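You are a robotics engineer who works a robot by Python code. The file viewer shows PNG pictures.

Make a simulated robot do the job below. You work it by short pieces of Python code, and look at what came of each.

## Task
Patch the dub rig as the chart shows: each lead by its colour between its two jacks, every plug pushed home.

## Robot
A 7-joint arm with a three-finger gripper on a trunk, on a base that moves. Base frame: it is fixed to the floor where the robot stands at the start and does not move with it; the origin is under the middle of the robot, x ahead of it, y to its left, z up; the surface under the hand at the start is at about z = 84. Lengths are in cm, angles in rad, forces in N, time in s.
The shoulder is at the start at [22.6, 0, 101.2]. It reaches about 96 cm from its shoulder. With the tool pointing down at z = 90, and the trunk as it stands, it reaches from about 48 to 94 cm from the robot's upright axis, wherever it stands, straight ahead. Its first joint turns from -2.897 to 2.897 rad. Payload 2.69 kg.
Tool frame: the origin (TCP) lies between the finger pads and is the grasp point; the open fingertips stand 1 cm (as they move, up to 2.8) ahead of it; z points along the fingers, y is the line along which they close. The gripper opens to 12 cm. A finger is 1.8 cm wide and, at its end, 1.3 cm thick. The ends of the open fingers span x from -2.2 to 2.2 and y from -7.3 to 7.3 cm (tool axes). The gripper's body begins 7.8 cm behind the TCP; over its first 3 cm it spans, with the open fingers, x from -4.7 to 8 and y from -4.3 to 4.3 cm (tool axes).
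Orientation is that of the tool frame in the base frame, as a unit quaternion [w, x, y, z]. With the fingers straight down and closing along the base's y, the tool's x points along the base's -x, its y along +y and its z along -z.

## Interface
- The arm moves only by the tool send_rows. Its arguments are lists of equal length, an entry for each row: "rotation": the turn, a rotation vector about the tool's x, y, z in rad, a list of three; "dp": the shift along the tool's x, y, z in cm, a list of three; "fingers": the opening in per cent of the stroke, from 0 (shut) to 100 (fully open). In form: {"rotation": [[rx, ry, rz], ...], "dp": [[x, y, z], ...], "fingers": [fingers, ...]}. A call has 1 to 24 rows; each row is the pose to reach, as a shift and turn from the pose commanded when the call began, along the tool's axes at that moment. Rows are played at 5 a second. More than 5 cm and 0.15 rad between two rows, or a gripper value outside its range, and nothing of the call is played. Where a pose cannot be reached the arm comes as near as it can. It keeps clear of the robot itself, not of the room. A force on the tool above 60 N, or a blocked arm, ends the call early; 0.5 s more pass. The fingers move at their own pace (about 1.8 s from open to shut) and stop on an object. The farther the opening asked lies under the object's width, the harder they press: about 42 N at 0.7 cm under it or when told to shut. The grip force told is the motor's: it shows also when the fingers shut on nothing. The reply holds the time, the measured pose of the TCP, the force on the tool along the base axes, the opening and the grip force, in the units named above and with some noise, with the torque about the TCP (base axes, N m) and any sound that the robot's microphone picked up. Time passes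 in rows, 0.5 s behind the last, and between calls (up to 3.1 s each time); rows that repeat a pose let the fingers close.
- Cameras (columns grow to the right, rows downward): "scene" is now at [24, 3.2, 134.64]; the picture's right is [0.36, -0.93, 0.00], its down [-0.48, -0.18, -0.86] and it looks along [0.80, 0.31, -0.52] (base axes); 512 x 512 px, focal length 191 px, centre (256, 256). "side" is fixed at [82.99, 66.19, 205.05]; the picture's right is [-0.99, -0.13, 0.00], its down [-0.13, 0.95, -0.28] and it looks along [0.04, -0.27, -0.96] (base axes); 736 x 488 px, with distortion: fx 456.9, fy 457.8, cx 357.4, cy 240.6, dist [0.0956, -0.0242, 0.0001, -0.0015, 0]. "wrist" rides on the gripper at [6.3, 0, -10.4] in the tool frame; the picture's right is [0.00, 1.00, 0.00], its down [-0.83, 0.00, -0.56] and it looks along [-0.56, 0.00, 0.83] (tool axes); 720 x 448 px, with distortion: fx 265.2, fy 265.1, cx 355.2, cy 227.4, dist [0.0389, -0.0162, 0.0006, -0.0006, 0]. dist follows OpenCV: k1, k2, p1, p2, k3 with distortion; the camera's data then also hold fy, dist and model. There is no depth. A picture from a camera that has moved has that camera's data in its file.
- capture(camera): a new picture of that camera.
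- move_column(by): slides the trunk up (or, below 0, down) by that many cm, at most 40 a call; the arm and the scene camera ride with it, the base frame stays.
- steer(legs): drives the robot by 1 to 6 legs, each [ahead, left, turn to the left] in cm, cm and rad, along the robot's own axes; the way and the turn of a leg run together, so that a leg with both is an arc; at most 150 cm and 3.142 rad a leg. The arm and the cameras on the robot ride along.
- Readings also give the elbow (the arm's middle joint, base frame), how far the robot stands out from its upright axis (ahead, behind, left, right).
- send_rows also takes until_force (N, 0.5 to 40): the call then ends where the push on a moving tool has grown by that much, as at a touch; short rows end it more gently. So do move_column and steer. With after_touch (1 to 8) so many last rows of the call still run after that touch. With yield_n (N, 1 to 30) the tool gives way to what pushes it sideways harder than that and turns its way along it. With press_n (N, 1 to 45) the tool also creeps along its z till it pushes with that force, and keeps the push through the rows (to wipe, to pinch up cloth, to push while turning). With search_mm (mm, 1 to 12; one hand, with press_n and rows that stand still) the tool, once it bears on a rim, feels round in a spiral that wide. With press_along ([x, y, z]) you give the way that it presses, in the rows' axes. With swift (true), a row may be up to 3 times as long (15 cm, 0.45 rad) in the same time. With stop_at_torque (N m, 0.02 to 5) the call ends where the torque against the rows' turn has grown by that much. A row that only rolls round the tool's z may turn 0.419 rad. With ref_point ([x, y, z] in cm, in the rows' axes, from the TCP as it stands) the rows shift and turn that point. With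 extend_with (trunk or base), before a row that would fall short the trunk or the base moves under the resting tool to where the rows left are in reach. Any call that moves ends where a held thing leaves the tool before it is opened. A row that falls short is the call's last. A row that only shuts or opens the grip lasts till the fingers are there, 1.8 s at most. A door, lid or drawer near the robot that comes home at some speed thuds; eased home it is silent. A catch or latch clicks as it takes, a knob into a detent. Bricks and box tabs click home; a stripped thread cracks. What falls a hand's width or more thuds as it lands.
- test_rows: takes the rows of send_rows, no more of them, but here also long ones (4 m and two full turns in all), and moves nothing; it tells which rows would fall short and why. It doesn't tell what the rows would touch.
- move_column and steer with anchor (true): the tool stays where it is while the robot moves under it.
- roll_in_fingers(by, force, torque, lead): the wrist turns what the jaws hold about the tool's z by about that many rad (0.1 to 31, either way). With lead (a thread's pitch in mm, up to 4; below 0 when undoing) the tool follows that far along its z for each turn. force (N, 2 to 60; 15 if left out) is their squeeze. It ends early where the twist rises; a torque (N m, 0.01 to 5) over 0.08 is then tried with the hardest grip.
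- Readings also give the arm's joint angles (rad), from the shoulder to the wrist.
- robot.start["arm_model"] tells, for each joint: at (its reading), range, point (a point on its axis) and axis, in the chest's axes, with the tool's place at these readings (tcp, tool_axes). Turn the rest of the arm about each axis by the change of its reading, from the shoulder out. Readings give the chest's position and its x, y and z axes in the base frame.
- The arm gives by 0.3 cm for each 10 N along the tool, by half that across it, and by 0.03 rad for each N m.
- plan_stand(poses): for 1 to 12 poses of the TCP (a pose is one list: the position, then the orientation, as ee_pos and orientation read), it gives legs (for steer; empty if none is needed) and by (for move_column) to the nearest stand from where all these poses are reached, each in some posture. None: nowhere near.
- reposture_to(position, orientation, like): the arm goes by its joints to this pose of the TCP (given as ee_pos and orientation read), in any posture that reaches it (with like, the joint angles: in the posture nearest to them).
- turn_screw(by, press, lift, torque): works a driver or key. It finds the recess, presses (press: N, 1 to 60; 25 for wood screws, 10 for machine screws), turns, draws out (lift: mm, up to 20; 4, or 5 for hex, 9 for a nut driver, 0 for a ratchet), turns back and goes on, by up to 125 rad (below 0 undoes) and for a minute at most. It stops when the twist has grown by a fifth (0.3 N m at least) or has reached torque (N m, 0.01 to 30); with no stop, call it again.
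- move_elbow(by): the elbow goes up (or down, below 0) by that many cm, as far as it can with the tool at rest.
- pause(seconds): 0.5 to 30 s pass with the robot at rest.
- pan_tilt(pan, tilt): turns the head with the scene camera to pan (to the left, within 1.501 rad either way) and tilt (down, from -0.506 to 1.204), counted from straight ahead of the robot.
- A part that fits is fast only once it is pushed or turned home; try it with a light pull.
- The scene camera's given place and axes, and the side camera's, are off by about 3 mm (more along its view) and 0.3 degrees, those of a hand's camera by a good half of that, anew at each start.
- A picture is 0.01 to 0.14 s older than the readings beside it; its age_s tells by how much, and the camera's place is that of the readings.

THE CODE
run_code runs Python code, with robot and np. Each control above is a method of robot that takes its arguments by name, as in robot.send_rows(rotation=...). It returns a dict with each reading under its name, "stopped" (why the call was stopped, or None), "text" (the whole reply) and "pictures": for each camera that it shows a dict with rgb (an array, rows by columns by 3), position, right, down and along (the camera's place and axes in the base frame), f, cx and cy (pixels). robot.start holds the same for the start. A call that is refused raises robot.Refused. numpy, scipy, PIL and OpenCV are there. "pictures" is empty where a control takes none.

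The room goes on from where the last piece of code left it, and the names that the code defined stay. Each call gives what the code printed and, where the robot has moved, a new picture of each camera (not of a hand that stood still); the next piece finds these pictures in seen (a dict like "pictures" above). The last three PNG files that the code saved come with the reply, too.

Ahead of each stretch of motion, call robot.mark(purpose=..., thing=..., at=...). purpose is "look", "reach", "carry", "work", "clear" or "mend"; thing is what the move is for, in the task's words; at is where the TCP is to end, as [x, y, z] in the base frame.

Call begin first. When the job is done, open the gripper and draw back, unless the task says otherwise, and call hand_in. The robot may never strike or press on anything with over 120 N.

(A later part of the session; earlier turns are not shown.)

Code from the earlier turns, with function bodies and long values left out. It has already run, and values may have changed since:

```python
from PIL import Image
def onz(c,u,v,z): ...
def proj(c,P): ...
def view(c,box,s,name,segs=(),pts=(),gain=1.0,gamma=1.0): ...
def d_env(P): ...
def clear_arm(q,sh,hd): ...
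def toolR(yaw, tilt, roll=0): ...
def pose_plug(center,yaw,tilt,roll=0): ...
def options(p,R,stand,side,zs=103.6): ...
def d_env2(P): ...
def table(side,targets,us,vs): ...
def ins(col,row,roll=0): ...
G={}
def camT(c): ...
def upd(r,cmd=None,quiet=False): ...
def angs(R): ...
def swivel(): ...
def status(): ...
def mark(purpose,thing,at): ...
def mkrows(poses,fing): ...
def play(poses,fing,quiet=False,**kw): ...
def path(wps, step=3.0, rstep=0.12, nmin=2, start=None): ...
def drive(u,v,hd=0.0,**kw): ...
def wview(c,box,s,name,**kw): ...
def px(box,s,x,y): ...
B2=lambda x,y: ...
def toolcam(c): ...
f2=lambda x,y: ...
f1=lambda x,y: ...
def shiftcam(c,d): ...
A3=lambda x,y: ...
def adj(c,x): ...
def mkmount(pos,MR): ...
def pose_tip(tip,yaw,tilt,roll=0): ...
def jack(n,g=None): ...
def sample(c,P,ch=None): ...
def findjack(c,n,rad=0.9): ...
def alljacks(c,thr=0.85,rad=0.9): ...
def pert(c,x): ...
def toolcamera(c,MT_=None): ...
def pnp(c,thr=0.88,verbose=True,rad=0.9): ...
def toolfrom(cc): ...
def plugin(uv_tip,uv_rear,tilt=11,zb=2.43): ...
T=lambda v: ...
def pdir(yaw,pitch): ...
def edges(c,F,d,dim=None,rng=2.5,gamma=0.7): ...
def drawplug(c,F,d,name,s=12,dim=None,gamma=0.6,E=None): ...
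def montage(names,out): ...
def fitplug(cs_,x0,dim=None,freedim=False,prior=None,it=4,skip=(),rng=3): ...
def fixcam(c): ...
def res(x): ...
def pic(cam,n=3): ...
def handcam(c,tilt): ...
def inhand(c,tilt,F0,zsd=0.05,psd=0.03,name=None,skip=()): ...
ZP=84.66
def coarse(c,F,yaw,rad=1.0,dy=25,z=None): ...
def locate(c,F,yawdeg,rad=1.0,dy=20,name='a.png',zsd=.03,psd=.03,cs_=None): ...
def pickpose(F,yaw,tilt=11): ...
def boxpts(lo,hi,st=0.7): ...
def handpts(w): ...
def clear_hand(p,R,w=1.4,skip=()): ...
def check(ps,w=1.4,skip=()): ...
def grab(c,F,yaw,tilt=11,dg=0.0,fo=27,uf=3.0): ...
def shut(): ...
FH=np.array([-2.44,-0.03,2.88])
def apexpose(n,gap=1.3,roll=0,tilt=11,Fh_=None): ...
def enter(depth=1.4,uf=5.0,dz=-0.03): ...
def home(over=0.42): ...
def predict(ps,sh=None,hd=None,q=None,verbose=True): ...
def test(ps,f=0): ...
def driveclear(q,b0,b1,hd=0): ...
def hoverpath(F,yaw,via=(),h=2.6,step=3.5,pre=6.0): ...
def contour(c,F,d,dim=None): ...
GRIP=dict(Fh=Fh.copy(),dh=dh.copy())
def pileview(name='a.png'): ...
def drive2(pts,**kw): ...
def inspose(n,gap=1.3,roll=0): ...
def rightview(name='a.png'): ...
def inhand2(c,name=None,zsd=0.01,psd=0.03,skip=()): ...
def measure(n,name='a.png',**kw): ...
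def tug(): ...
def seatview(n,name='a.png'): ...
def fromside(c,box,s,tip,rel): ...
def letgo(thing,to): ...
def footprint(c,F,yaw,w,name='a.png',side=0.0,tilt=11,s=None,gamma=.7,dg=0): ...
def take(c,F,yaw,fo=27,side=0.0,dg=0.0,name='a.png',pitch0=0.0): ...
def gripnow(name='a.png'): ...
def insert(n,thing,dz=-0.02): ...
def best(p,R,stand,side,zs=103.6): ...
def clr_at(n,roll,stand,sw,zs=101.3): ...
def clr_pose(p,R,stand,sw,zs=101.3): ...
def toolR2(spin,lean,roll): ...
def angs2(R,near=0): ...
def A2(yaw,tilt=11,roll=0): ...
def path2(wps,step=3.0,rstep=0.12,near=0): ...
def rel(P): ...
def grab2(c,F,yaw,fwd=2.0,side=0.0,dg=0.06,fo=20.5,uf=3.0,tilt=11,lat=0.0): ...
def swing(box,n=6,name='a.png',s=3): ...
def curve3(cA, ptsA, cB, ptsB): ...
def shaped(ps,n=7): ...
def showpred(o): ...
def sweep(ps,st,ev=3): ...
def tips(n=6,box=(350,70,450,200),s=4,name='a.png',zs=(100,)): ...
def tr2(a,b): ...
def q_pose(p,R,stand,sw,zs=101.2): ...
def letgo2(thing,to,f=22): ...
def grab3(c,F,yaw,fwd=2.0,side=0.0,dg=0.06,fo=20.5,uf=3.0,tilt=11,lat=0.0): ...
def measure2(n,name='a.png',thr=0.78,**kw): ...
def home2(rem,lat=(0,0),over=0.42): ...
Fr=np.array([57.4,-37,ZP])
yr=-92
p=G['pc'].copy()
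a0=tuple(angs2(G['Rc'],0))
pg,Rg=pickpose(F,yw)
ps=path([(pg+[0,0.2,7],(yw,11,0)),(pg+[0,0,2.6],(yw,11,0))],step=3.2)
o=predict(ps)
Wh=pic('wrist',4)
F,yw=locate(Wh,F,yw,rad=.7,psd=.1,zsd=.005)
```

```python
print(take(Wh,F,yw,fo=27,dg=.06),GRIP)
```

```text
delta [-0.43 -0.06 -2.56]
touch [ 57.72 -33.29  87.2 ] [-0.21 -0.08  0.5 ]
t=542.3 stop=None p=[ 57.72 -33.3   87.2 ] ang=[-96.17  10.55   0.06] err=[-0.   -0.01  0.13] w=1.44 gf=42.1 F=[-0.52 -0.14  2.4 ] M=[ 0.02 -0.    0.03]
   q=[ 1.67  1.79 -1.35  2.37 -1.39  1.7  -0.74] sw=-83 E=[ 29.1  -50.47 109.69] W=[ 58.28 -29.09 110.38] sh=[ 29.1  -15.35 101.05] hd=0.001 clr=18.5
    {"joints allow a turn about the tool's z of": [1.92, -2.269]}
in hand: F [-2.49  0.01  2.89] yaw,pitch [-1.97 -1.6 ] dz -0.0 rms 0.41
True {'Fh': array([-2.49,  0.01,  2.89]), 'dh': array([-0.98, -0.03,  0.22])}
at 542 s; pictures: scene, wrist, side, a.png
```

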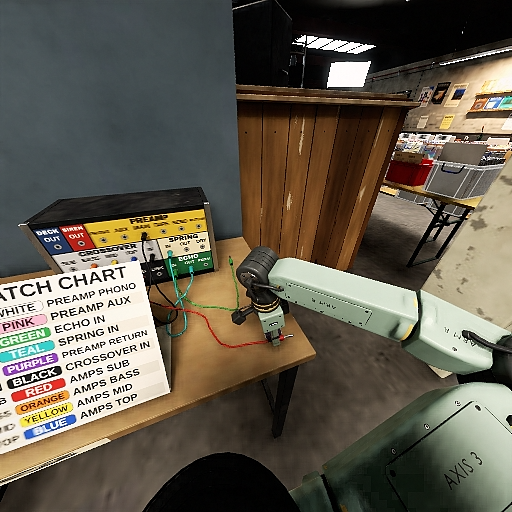

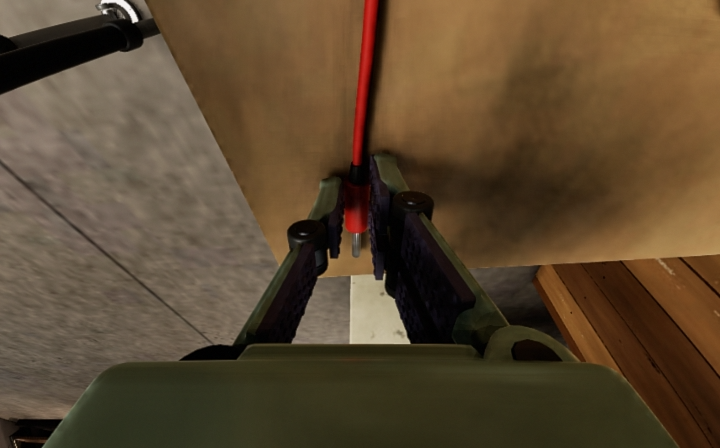

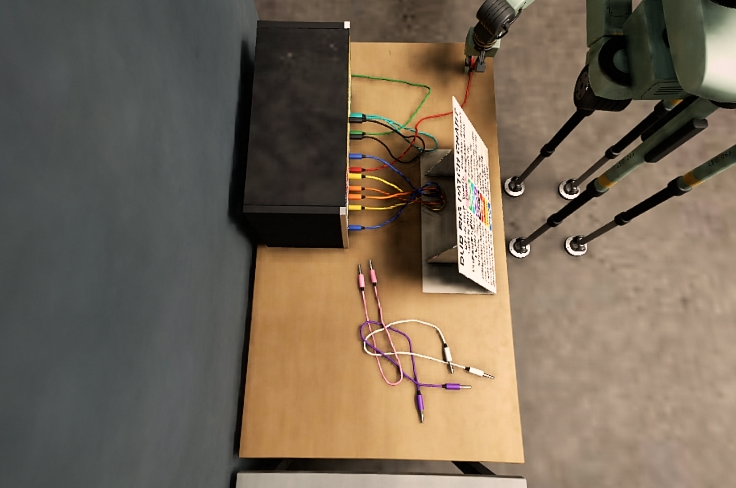

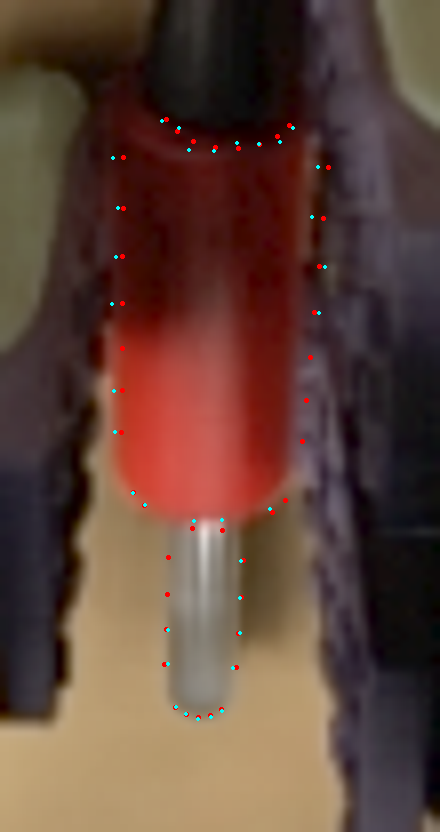

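```python
G['colour']=False
Fh,dh=inhand(G['Wg'],11,FH,zsd=0.01,psd=.1,name='a.png',skip=('bs',));GRIP.update(Fh=Fh,dh=dh);G['colour']=True
for roll in (0,4,8):
    pt,at=inspose('m1',0,roll);R=toolR(*np.radians(at));h=clear_hand(pt+[3,0,0],R,1.4);h2=clear_hand(pt+[3,0,0],R,3.2)
    print(roll,np.round(pt,1),at,{k:round(float(v),1) for k,v in h.items() if v<4},{k:round(float(v),1) for k,v in h2.items() if v<4},[clr_at('m1',roll,(21,-20,0),sw) for sw in (-75,-85)])
pt,at=inspose('m1',1.7,0)
p=G['pc'].copy();a0=angs(G['Rc'])
ps=path([(p+[0.3,0.7,3],tuple(a0)),((62,-25,99),(-65,14,0)),((66.5,-15,110),(-28,20,0))],step=3.2,rstep=0.13)
check(ps);o=predict(ps)
driveclear(o[-1][0],G['base'],(21,-20))
```

```text
in hand: F [-2.41 -0.02  2.87] yaw,pitch [-1.35  0.14] dz 0.0 rms 0.35
0 [87.7 19.1 99. ] (0, 10.859587445016098, 0) {'rig': 0.0, 'm2': 3.0} {'rig': 0.0, 'm2': 2.1} [(3.6, 5.2, 0.16), (3.1, 4.8, 0.25)]
4 [87.7 19.2 99. ] (0, 10.859587445016098, 4) {'rig': 0.0, 'm2': 3.0} {'rig': 0.0, 'm2': 2.1} [(2.1, 4.2, 0.17), (1.6, 3.8, 0.18)]
8 [87.7 19.4 99. ] (0, 10.859587445016098, 8) {'rig': 0.0, 'm2': 2.9} {'rig': 0.0, 'm2': 2.0} [(0.6, 3.1, 0.18), (0.1, 2.7, 0.12)]
n 13 {'chart': (5.4, 12), 'wrist-chart': 19.4}
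pred q_end [ 1.11  2.04 -0.89  2.04 -1.18  1.9  -1.54] sw [-83, -83, -83, -83, -83, -83, -83] -83 min clr 13.9 min lim 0.11
drive clearance arm/hand [12.4   4.18]
at 542 s; pictures: a.png
```

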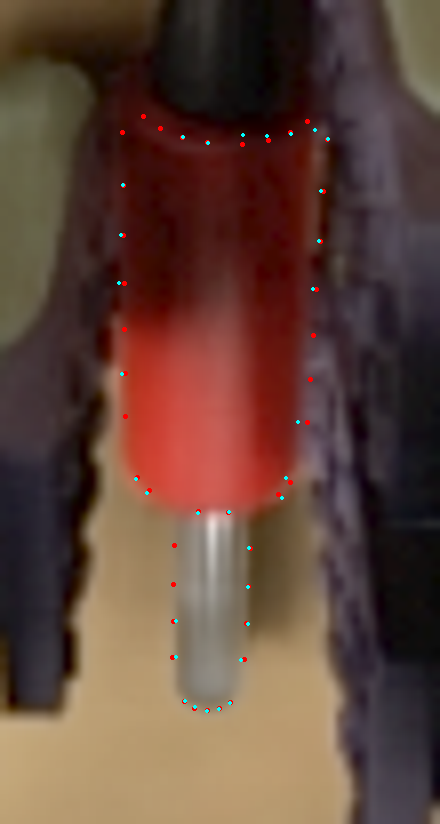

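```python
d_=np.array([-np.cos(np.radians(11.9)),-0.025,np.sin(np.radians(11.9))]);GRIP.update(Fh=np.array([-2.45,-0.01,2.88]),dh=d_/np.linalg.norm(d_))
pt,at=inspose('m1',1.7,-3)
mark('carry','red lead, second plug',pt)
play(ps,0)
drive(21,-20,0)
ps2=path([((82,-8,114.5),(-2,24,0)),((83.5,8,114.5),(8,23,-1)),((85,18,109),(5,15,-3)),((85.7,19.2,103),at),(pt,at)],step=3.0)
check(ps2);o=predict(ps2);showpred(o)
```

```text
t=545.4 stop=None p=[ 66.53 -14.85 109.95] ang=[-28.19  20.23   0.29] err=[ 0.03  0.15 -0.05] w=1.44 gf=42.0 F=[-0.03  0.61  0.  ] M=[-0.05 -0.04 -0.01]
   q=[ 1.11  2.04 -0.9   2.04 -1.18  1.9  -1.55] sw=-82 E=[ 45.41 -41.92 119.41] W=[ 59.47 -11.1  132.1 ] sh=[ 29.11 -15.36 101.04] hd=0.001 clr=18.2
    {"joints allow a turn about the tool's z of": [0.524, -1.396]}
t=547.2 stop=None p=[ 80.8  -19.71 109.98] ang=[-28.17  20.1    0.32] err=[0. 0. 0.] w=1.44 gf=41.8 F=[-0.05 -0.4  -0.8 ] M=[-0.02 -0.06  0.03]
   q=[ 1.11  2.04 -0.9   2.04 -1.18  1.9  -1.54] sw=-82 E=[ 59.69 -46.53 119.4 ] W=[ 73.7  -15.7  132.13] sh=[ 43.31 -20.02 101.03] hd=0.002 clr=12.5
n 19 {'rig': (4.8, 18), 'm2': (3.6, 18), 'wrist-chart': 16.1}
pred q_end [ 0.03  1.95 -1.42  1.51 -1.4   1.67 -1.62] sw [-82, -82, -79, -81, -81, -81, -81] -81 min clr 4.7 min lim 0.02
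sw [-82, -82, -82, -82, -81, -79, -79, -79, -79, -81, -81, -81, -81, -81, -81, -81, -81, -81, -81]
clr [12.5, 12.5, 12.5, 12.5, 12.5, 12.5, 12.5, 12.5, 12.5, 12.5, 12.5, 10.7, 8.9, 7.1, 5.7, 4.9, 4.7, 4.9, 4.9]
q5 [-1.2, -1.2, -1.2, -1.2, -1.2, -1.2, -1.2, -1.3, -1.3, -1.3, -1.3, -1.4, -1.4, -1.4, -1.3, -1.4, -1.4, -1.4, -1.4]
lim [0.11, 0.1, 0.09, 0.08, 0.05, 0.03, 0.03, 0.02, 0.02, 0.03, 0.03, 0.04, 0.05, 0.07, 0.09, 0.13, 0.17, 0.2, 0.21]
at 547 s; pictures: scene, wrist, side
```

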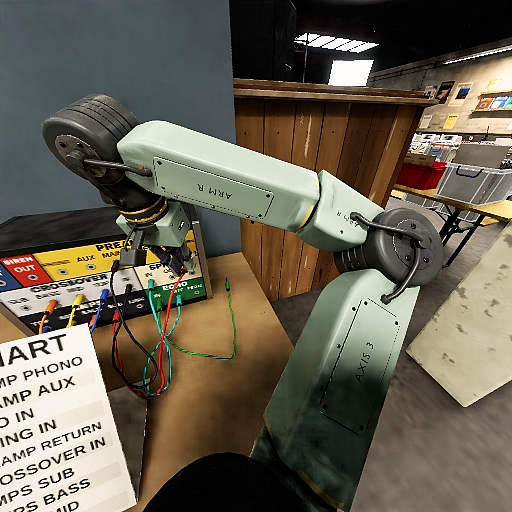

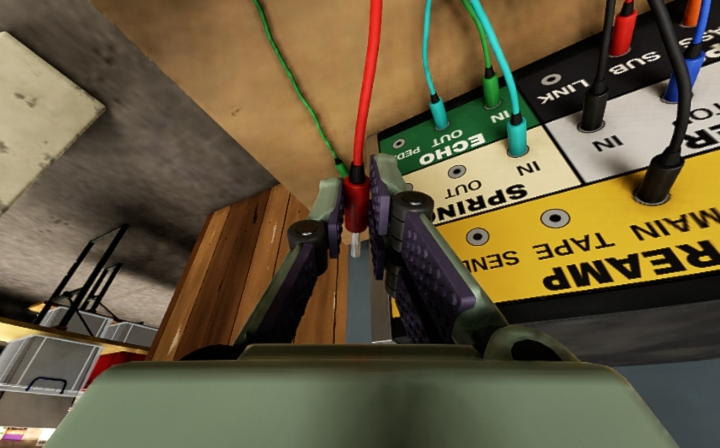

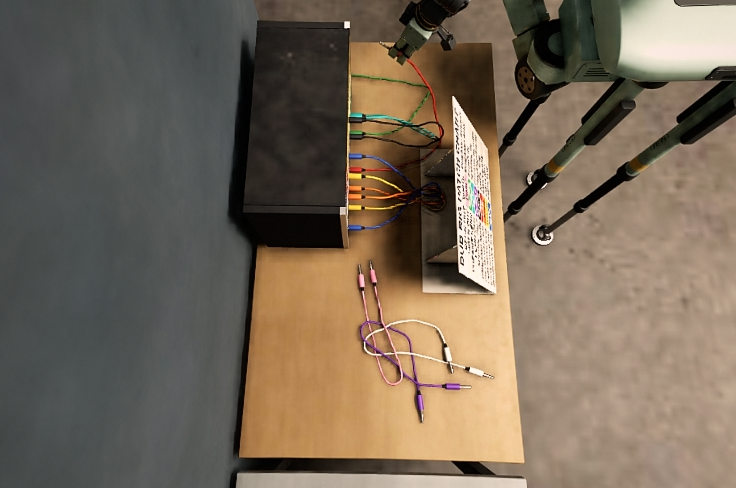

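```python
S=pic('side',6);view(S,(345,90,475,230),7,'a.png',gamma=0.65)
C=pic('scene',6);view(C,(80,260,220,420),6,'b.png',gamma=0.75)
```

```text
at 547 s; pictures: a.png, b.png
```

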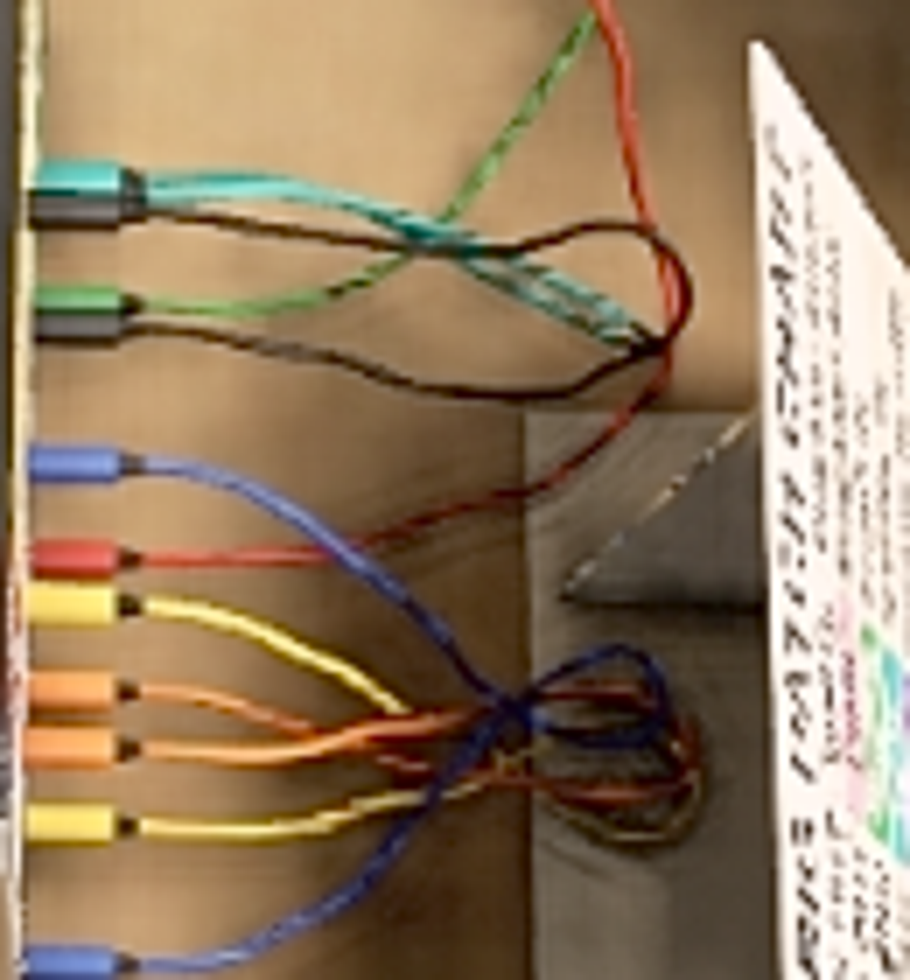

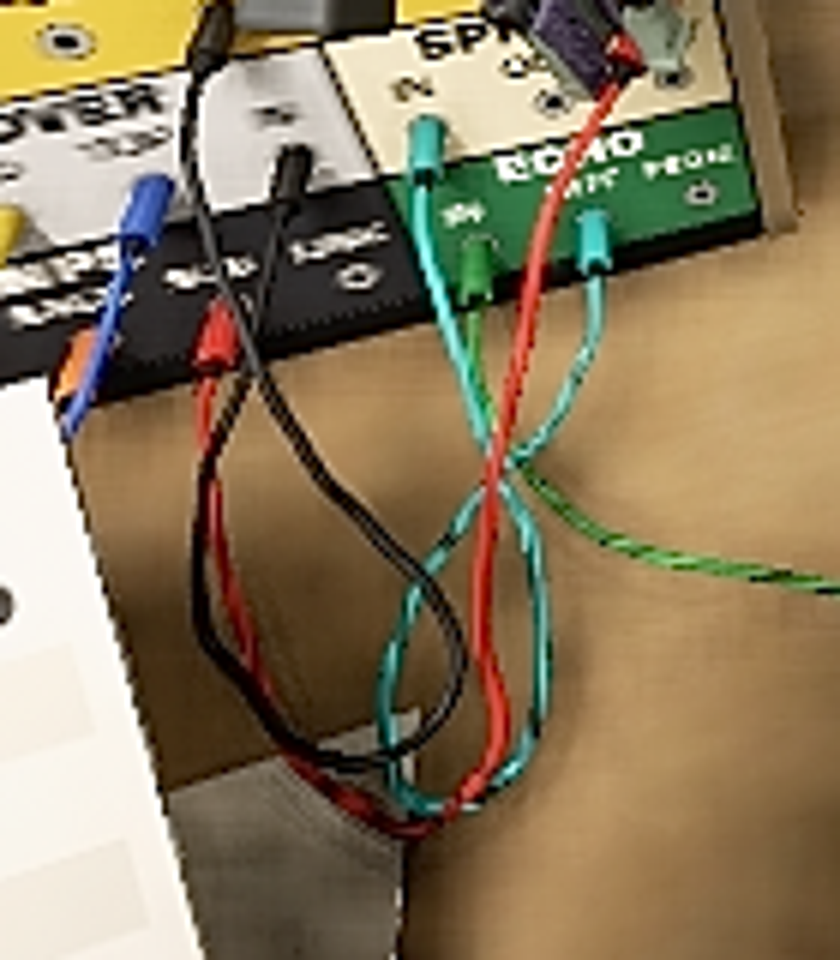

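```python
bS=(345,90,475,230);bC=(80,260,220,420)
def curve3(ptsS,ptsC):
    from scipy.interpolate import interp1d
    A=np.array(ptsC,float);s=np.r_[0,np.cumsum(np.linalg.norm(np.diff(A,axis=0),axis=1))];f=interp1d(s,A,axis=0);B=f(np.linspace(0,s[-1],300))
    for q in ptsS:
        u=px(bS,7,*q);best=[]
        for z in np.arange(84,112,0.2):
            P=onz(S,*u,z);uv=(proj(C,P)+0.5-np.array(bC[:2]))*6;best.append((np.linalg.norm(B-uv,axis=1).min(),z,P))
        loc=[best[i] for i in range(len(best)) if best[i][0]<8 and (i==0 or best[i][0]<=best[i-1][0]) and (i==len(best)-1 or best[i][0]<=best[i+1][0])]
        print(q,[np.round(b[2],1) for b in loc])
print('black');curve3([(300,232),(500,250),(620,225),(688,290),(650,350),(540,395),(350,362)],[(200,70),(190,170),(255,365),(330,490),(430,580),(462,670),(430,730),(370,765),(300,745),(205,630),(205,480),(250,360),(285,200)])
print('red');curve3([(250,558),(430,515),(540,485),(640,400),(668,300),(640,200),(615,50)],[(208,380),(215,530),(260,700),(320,785),(410,830),(470,800),(500,740),(485,600),(510,400),(550,210),(610,85)])
```

```text
black
(300, 232) [array([ 83.6,  -5.4, 100.8]), array([ 83.8,  -3.8, 103.6])]
(500, 250) [array([76. , -6.5, 97.8]), array([ 76.3,  -5.1, 100.2])]
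(620, 225) [array([ 70.7, -10.1,  93.6]), array([ 72.1,  -5.6, 101.2])]
(688, 290) [array([67.8, -8.3, 91.8]), array([68.8, -5.6, 96.6])]
(650, 350) [array([68.9, -7. , 89.4]), array([69.6, -5. , 93.2])]
(540, 395) [array([72.7, -7.5, 84.8]), array([74. , -2.5, 94.2])]
(350, 362) [array([81.3, -3.7, 94.4]), array([81.4, -2.8, 96. ])]
red
(250, 558) [array([84.8,  1.6, 88.2])]
(430, 515) [array([77.6, -0.6, 87.8])]
(540, 485) [array([73.1, -2.3, 87. ])]
(640, 400) [array([68.6, -7.2, 85. ]), array([69.4, -4.9, 89.4])]
(668, 300) [array([ 67.9, -10. ,  88. ]), array([69.5, -5.4, 96.2])]
(640, 200) [array([ 69.9, -11.4,  93.2]), array([ 71.5,  -6.1, 102. ])]
(615, 50) [array([ 71.8, -13.6,  99.8])]
at 547 s; pictures: none, as the robot has not moved
```

```python
ps2=path([((80.5,-8,114.5),(-6,22,0)),((82,8,114.5),(5,21,-1)),((85,18,109),(4,15,-3)),((85.7,19.2,103),at),(pt,at)],step=3.0)
check(ps2);o=predict(ps2)
play(ps2,0)
m=measure2('m1',skip=('bs',))
```

```text
n 19 {'rig': (4.8, 18), 'm2': (3.6, 18), 'wrist-chart': 16.1}
pred q_end [ 0.03  1.93 -1.4   1.51 -1.42  1.69 -1.62] sw [-82, -81, -79, -81, -81, -82, -82] -82 min clr 4.5 min lim 0.02
t=552.1 stop=None p=[85.93 19.04 98.95] ang=[-0.16 12.02 -2.99] err=[ 0.03  0.1  -0.04] w=1.44 gf=41.7 F=[0.56 0.44 0.3 ] M=[-0.   -0.02 -0.02]
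   q=[ 0.02  1.91 -1.38  1.51 -1.45  1.71 -1.61] sw=-84 E=[ 77.13 -17.17 113.67] W=[ 80.96  17.83 121.95] sh=[ 43.36 -20.03 101.03] hd=0.001 clr=4.7
    {"joints allow a turn about the tool's z of": [4.538, -1.396]}
pnp ['b5', 'm1', 't4'] corr [ 0.07 -0.09  0.04] [-0.01 -0.15 -0.02] rms px 0.05
in hand: F [-2.44 -0.07  2.88] yaw,pitch [-1.14 -0.46] was [-2.45 -0.01  2.88] [-1.43 -0.9 ] rms 0.36
tool [85.74 19.11 98.88] [ 0.4 12.2 -3.1] jack-apex [ 1.85 -0.16  0.06] plug yaw,pitch [-0.78  0.68]
at 553 s; pictures: scene, wrist, side, a.png
```

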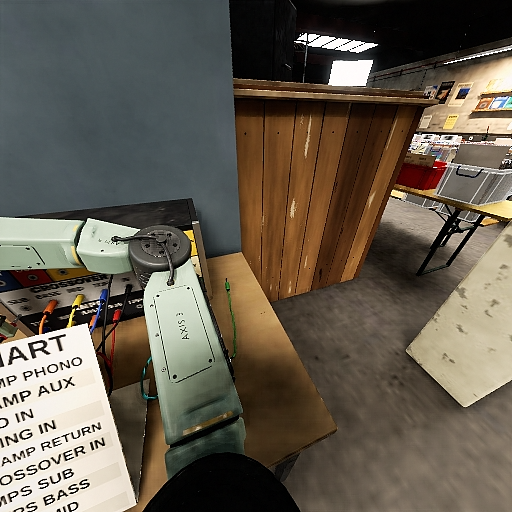

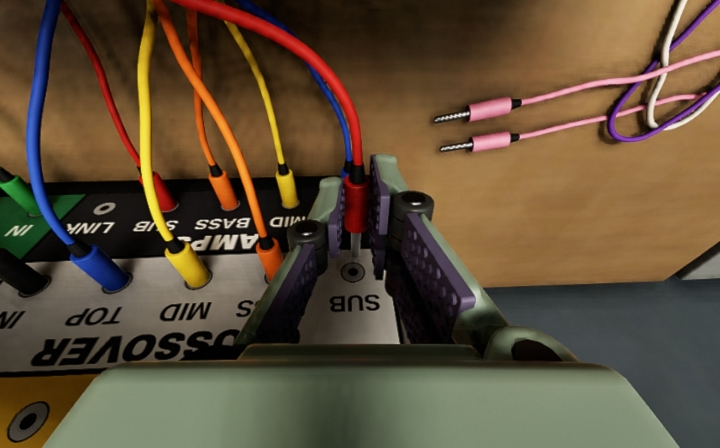

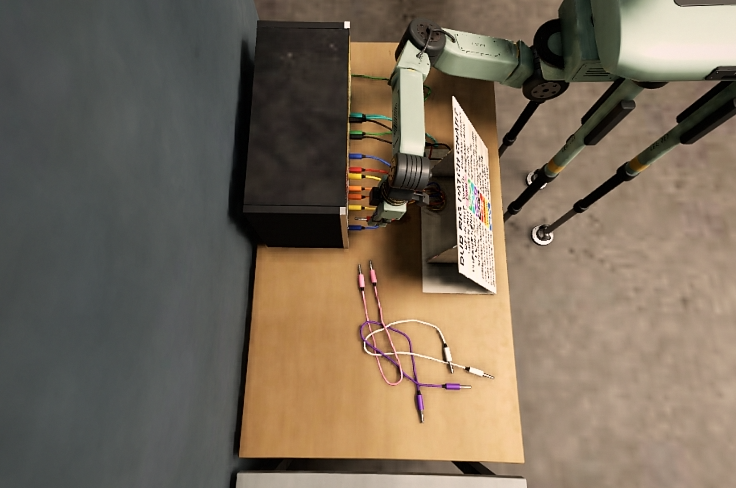

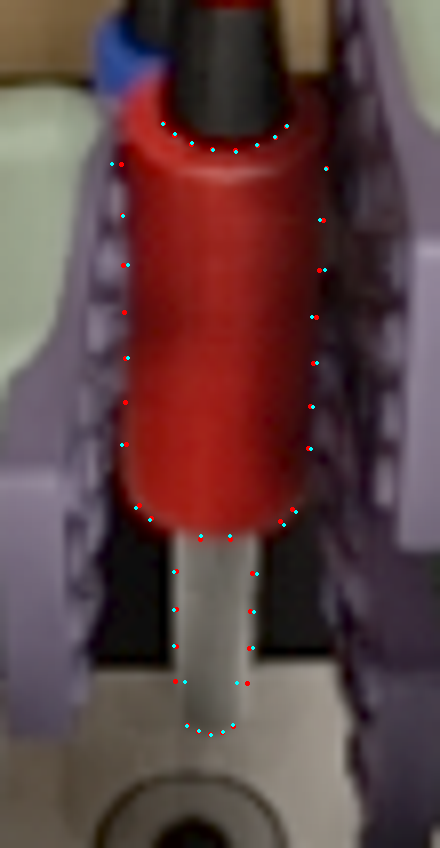

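```python
print(insert('m1','red lead, second plug',dz=0.0));status()
```

```text
enter: stopped None depth 0.91 F [-2.73 -1.79  0.6 ] M [-0.07  0.07 -0.08] None
home: stopped None short -0.0 F [-15.93  -6.86   0.9 ] M [-0.18  0.41 -0.14] heard snap
tug: F [ 1.19 -1.85  1.9 ] moved -0.04 None
barrel front - jack [0.01 0.03 0.02]
True
t=558.6 stop=None p=[90.74 18.8  99.1 ] ang=[-0.07 11.79 -2.88] err=[0.14 0.02 0.05] w=1.44 gf=42.1 F=[ 1.19 -1.85  1.9 ] M=[-0.04  0.13  0.05]
   q=[-0.01  1.9  -1.41  1.35 -1.47  1.71 -1.75] sw=-85 E=[ 77.32 -16.35 113.22] W=[ 85.92  17.63 122.14] sh=[ 43.49 -20.04 100.97] hd=0.001 clr=4.3
    {"joints allow a turn about the tool's z of": [4.712, -1.222]}
at 559 s; pictures: scene, wrist, side, a.png
```

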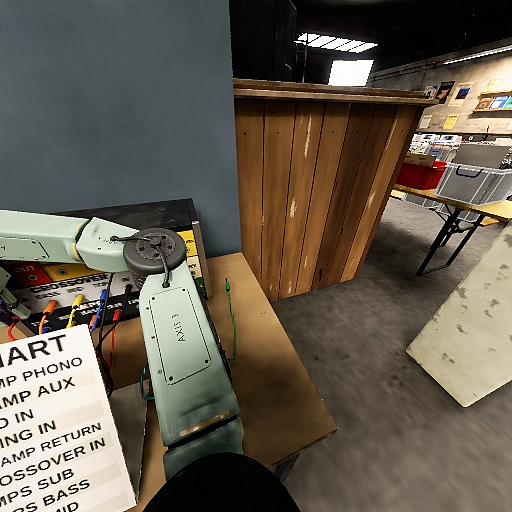

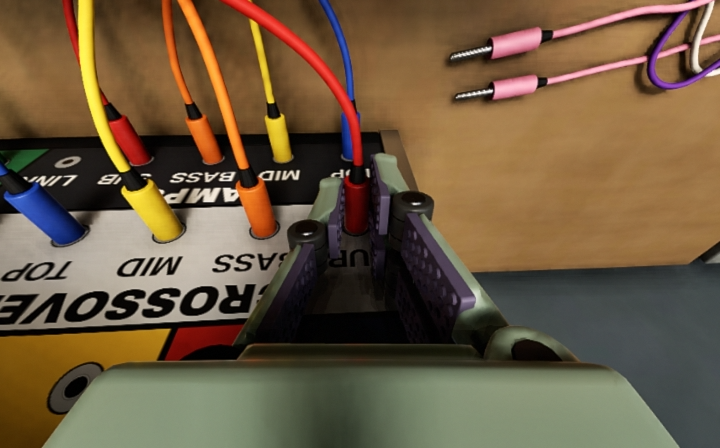

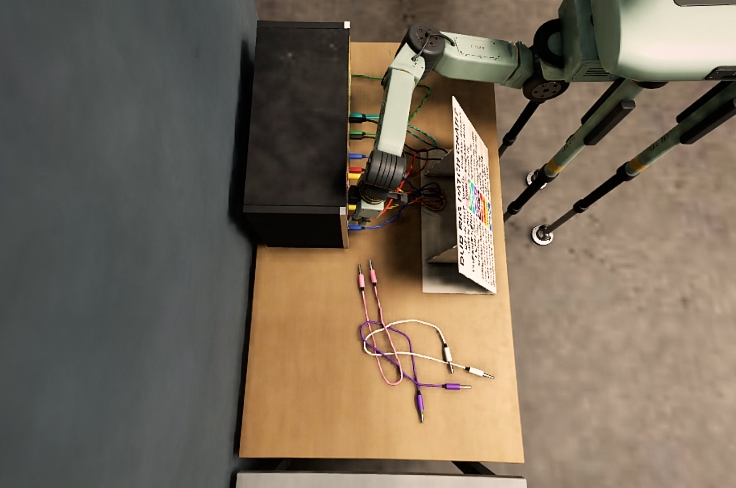

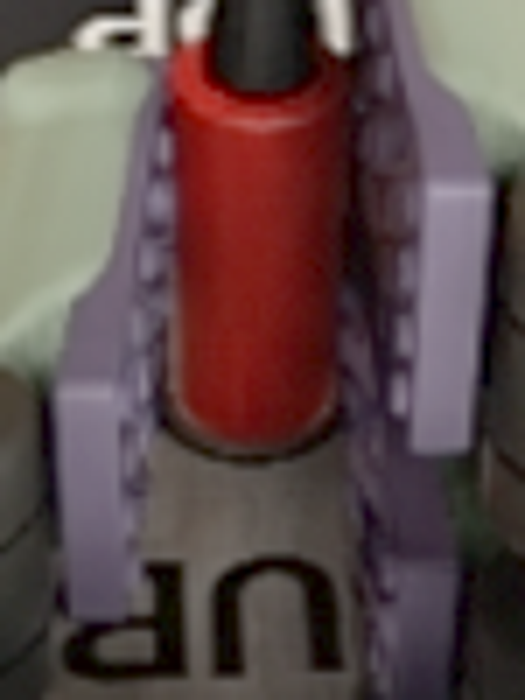

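```python
S=pic('side',10);view(S,(345,305,425,395),12,'a.png',gamma=0.9);pileview('b.png')
Wh=pic('wrist',5);view(Wh,(560,0,720,130),6,'c.png',gamma=0.8)
```

```text
at 559 s; pictures: a.png, b.png, c.png
```

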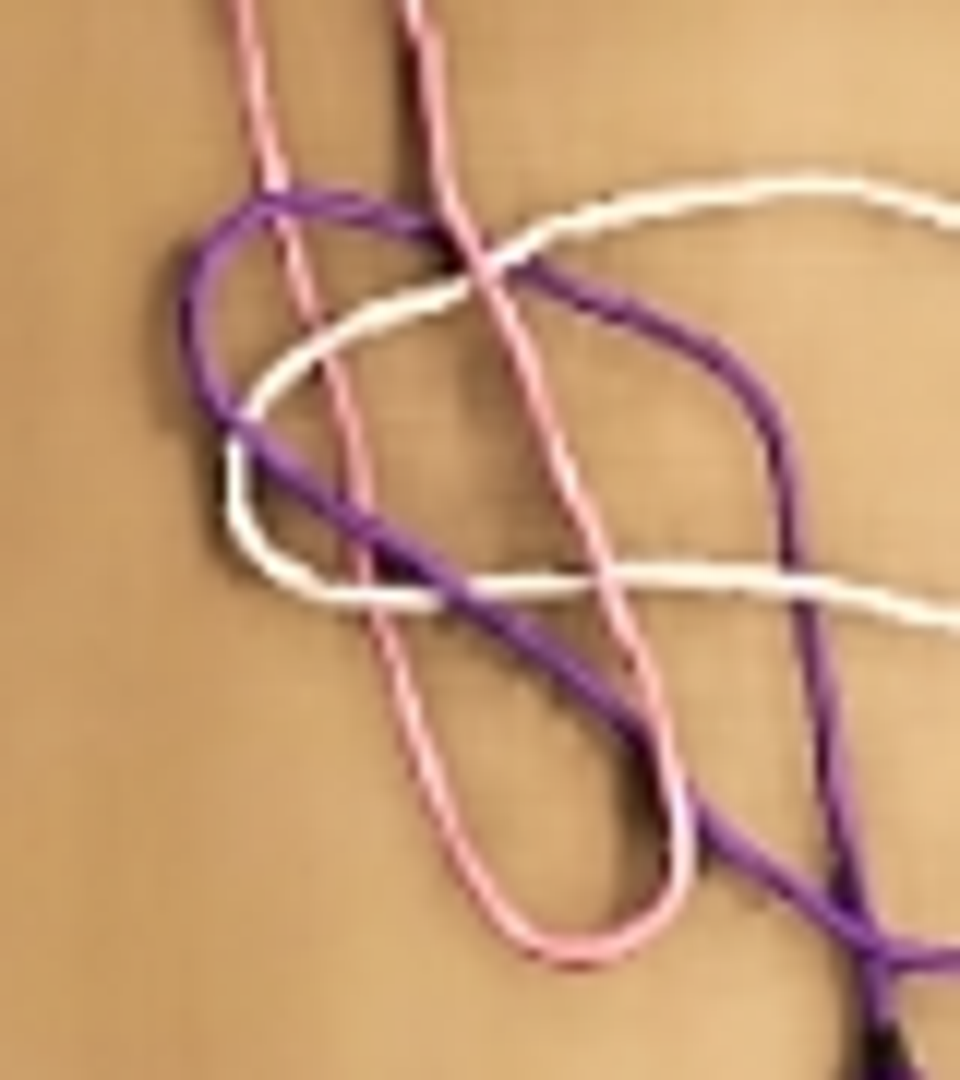

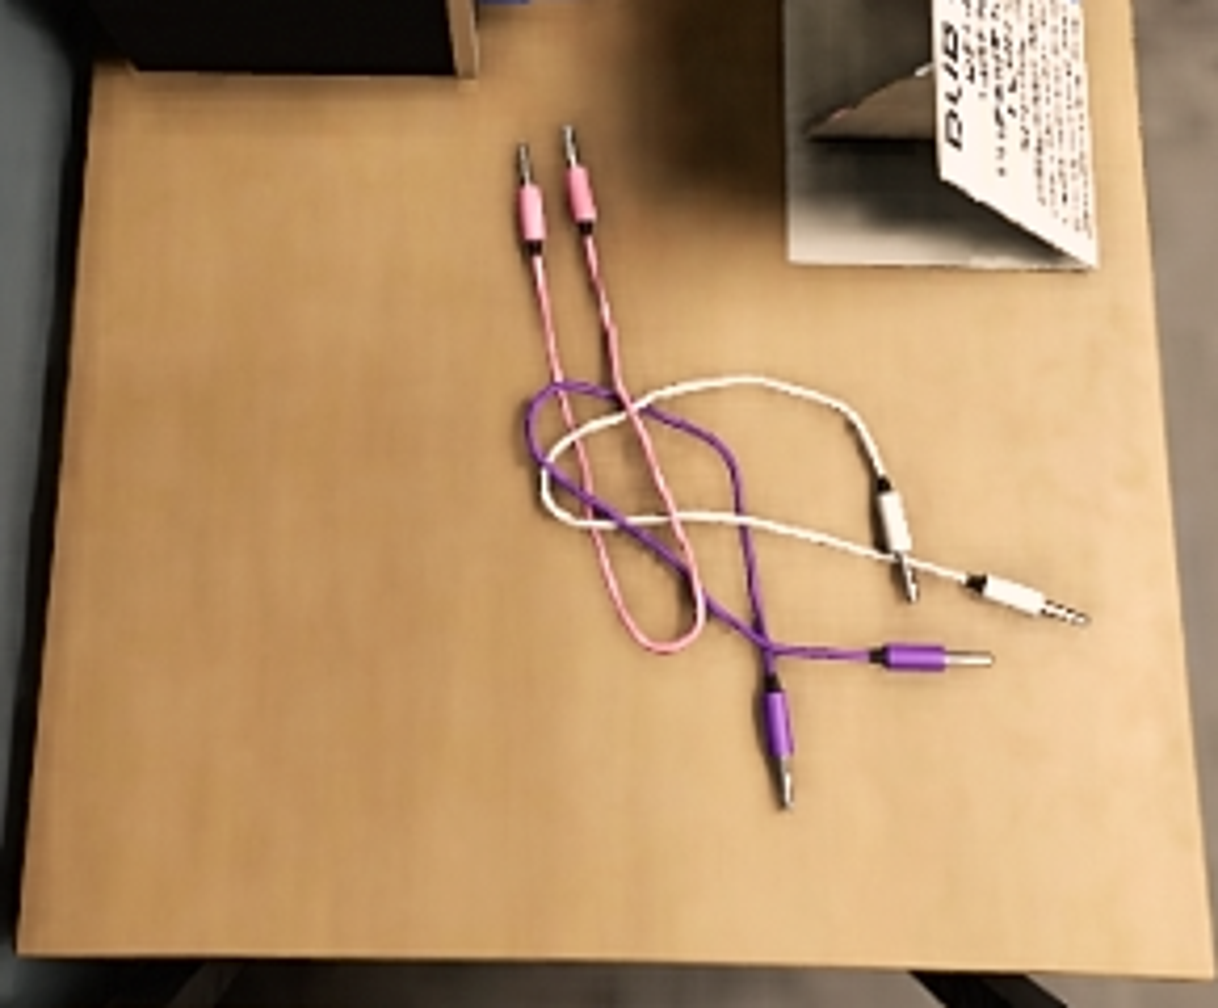

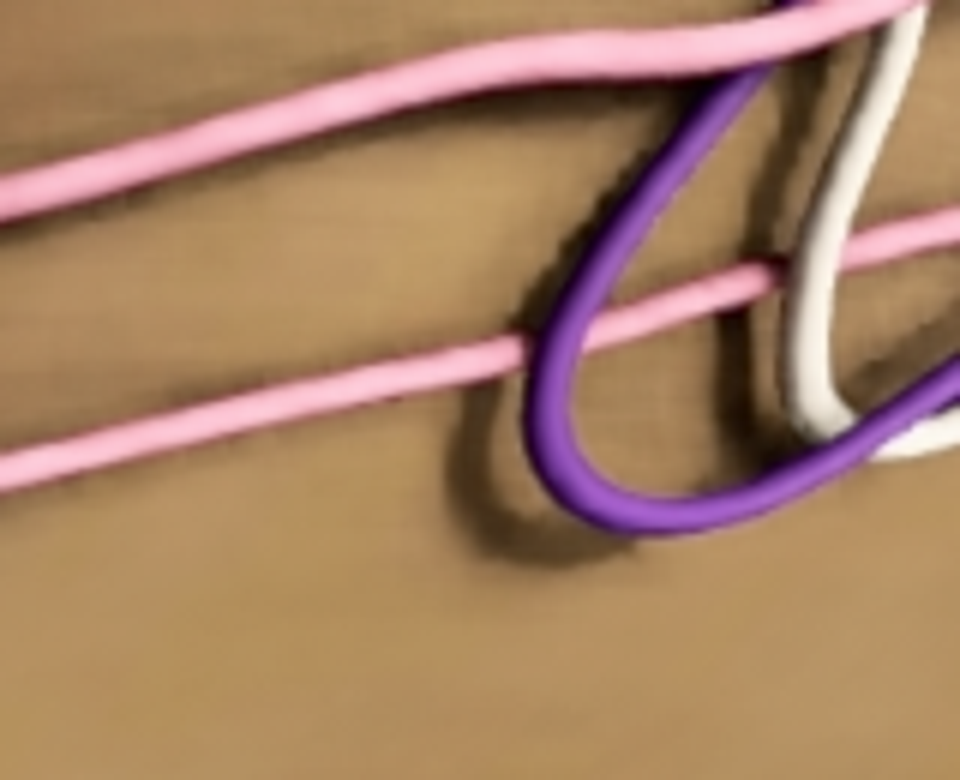

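```python
cc=pnp(Wh)
def fromw(c,tip,rel):
    A_=onz(c,*tip,ZP);B_=onz(c,*rel,ZP);d=(A_-B_)/np.linalg.norm(A_-B_);return (A_+B_)/2+0.7*d,float(np.degrees(np.arctan2(d[1],d[0])))
f1,y1=fromw(cc,(448,58),(553,35));f2,y2=fromw(cc,(453,98),(548,81));print(f1,y1,f2,y2)
P1,Y1=locate(cc,f1,y1,rad=1,zsd=.005,psd=.05,name='a.png');P2,Y2=locate(cc,f2,y2,rad=1,zsd=.005,psd=.05,name='b.png')
pg,Rg=pickpose(P1,Y1);print(pg)
for st in [(12,68),(15,75),(18,80),(20,85),(21,90),(21,80)]:
    print(st,[clr_pose(pg,Rg,(*st,0),-sw) for sw in (50,60,70,80,90)])
```

```text
pnp ['b5'] corr [ 0.05 -0.01  0.04] [-0.01 -0.02  0.01] rms px 0.0
[86.96 29.84 84.66] -79.80879350777055 [90.   31.1  84.66] -81.3667792388219
plug F [87.02 29.76 84.66] yaw,pitch [-77.44   0.38] rms 0.52
plug F [89.98 31.01 84.66] yaw,pitch [-81.59   0.22] rms 0.34
[86.34 32.79 87.13]
(12, 68) [(14.8, -0.4, 0.05, 1.15), (13.6, -1.9, 0.15, 1.2), (12.2, -3.0, 0.26, 1.23), (10.5, -3.2, 0.37, 1.24), (8.6, -3.9, 0.34, 1.24)]
(15, 75) [(15.6, 1.4, 0.07, 1.24), (14.5, 0.2, 0.17, 1.28), (13.0, -0.6, 0.27, 1.31), (11.3, -0.9, 0.37, 1.33), (9.5, -1.0, 0.37, 1.33)]
(18, 80) [(13.9, 2.9, 0.08, 1.3), (13.9, 1.9, 0.18, 1.35), (13.9, 1.2, 0.27, 1.38), (12.6, 1.0, 0.38, 1.39), (11.0, 1.0, 0.39, 1.39)]
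(20, 85) [(13.0, 4.4, 0.12, 1.31), (13.0, 3.8, 0.2, 1.36), (13.0, 3.3, 0.29, 1.39), (13.0, 3.1, 0.38, 1.4), (13.0, 3.2, 0.41, 1.4)]
(21, 90) [(12.6, 6.2, 0.19, 1.27), (12.6, 5.8, 0.25, 1.31), (12.6, 5.5, 0.32, 1.34), (12.6, 5.3, 0.4, 1.35), (12.6, 5.4, 0.44, 1.35)]
(21, 80) [(12.6, 2.9, 0.05, 1.39), (12.6, 1.8, 0.15, 1.44), (12.6, 1.0, 0.26, 1.47), (12.5, 0.7, 0.37, 1.48), (10.7, 0.7, 0.39, 1.48)]
at 559 s; pictures: a.png, b.png
```

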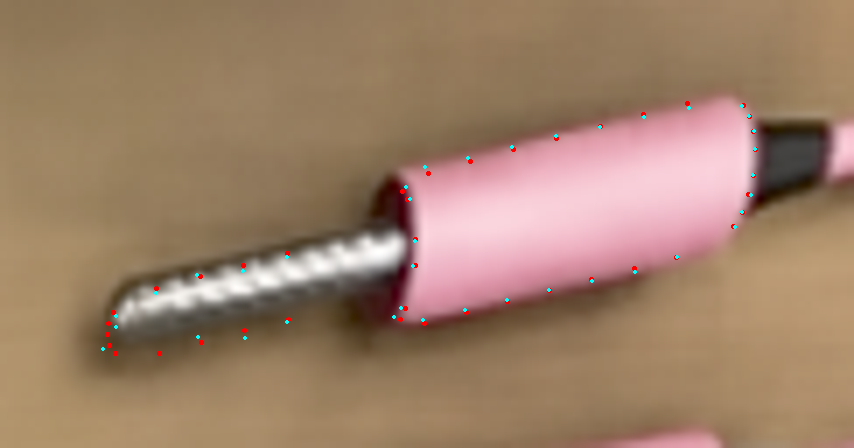

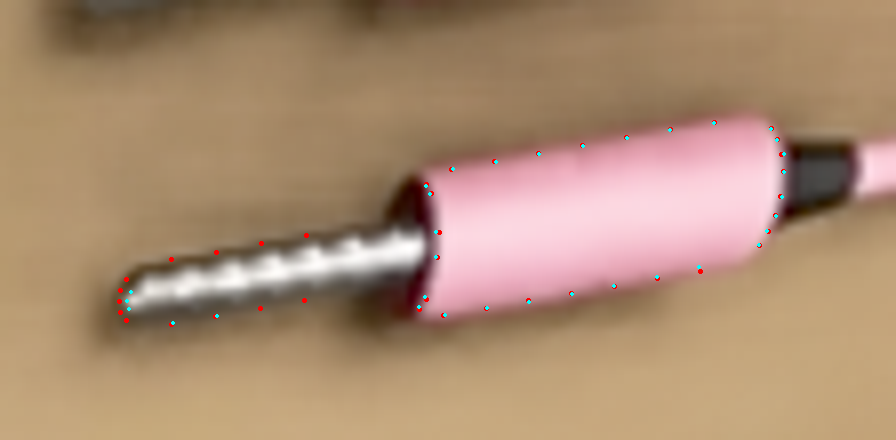

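```python
r=G['r'];print(r['trunk travel left (down, up)'],r['stands out'],r['robot x, y, heading'],r['head pan, tilt'])
print([ (j['range']) for j in robot.start['arm_model']['joints']] if 'joints' in robot.start['arm_model'] else robot.start['arm_model'])
Image.fromarray(robot.start['pictures']['scene']['rgb']).resize((1024,1024),Image.BICUBIC).save('a.png')
```

```text
[-58.7, 2.7] [72.7, 30.6, 42.6, 30.6] [23.26, -17.34, 0.12] [-0.353, 0.6]
{'at': [1.39853, 1.83155, -1.00514, 2.20767, -1.0074, 1.83678, -2.17887], 'range': [[-2.86234, 2.86234], [-1.15192, 2.16421], [-2.56563, 2.56563], [0.03491, 2.56563], [-2.86234, 2.86234], [-2.00713, 2.00713], [-3.00197, 3.00197]], 'point': [[10.0, 0.0, 10.0], [10.0, 0.0, 0.0], [11.79, -10.28, 2.78], [18.82, -33.28, 11.11], [27.33, -26.26, 15.96], [40.82, -6.88, 22.39], [40.82, -6.88, 15.39]], 'axis': [[0.0, 0.0, -1.0], [-0.9852, -0.1715, 0.0], [0.1657, -0.9519, 0.2579], [-0.5653, 0.1226, 0.8157], [0.5511, 0.7919, 0.263], [-0.8208, 0.5713, 0.0], [0.0, 0.0, -1.0]], 'slides': [False, False, False, False, False, False, False], 'tcp': [40.82, -6.88, -1.15], 'tool_axes': [[-1.0, -0.0001, 0.0], [-0.0001, 1.0, 0.0], [0.0, 0.0, -1.0]]}
at 559 s; pictures: a.png
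```

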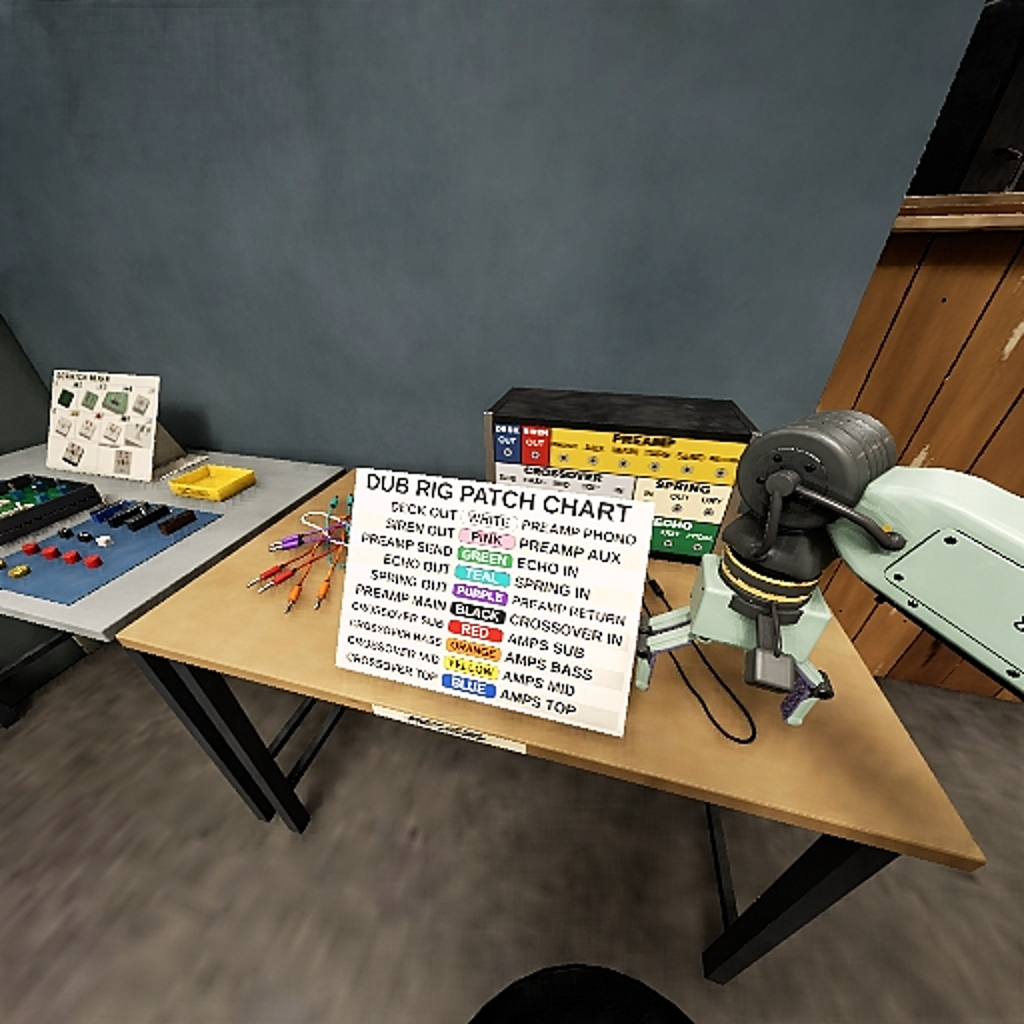

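```python
c0=camT(robot.start['pictures']['scene'])
segs=[]
for v in (88,119,140):
    segs.append(((20,v,0),(60,v,0),(255,255,0)))
for u in (35,50):
    segs.append(((u,60,0),(u,140,0),(0,255,0)))
segs.append(((50.5,40,84),(50.5,130,84),(255,0,0)))
view(c0,(0,180,256,512),3,'a.png',segs,gamma=0.7)
for k in ['C1','C2','Ca','Cb','Cc','Sc','c1','Cx']:
    c=globals()[k];print(k,np.round(c['position'],0),np.round(c['along'],2))
```

```text
C1 [ 36. -12. 135.] [ 0.8   0.3  -0.52]
C2 [ 36. -12. 135.] [ 0.8   0.3  -0.52]
Ca [ 42.  74. 134.] [ 0.78 -0.28 -0.57]
Cb [ 41.  72. 134.] [ 0.77 -0.29 -0.57]
Cc [ 42.  74. 134.] [ 0.78 -0.28 -0.57]
Sc [ 34. -19. 134.] [ 0.77 -0.3  -0.57]
c1 [ 35. -17. 134.] [ 0.77 -0.29 -0.57]
Cx [ 35. -17. 134.] [ 0.77 -0.29 -0.57]
at 559 s; pictures: a.png
```

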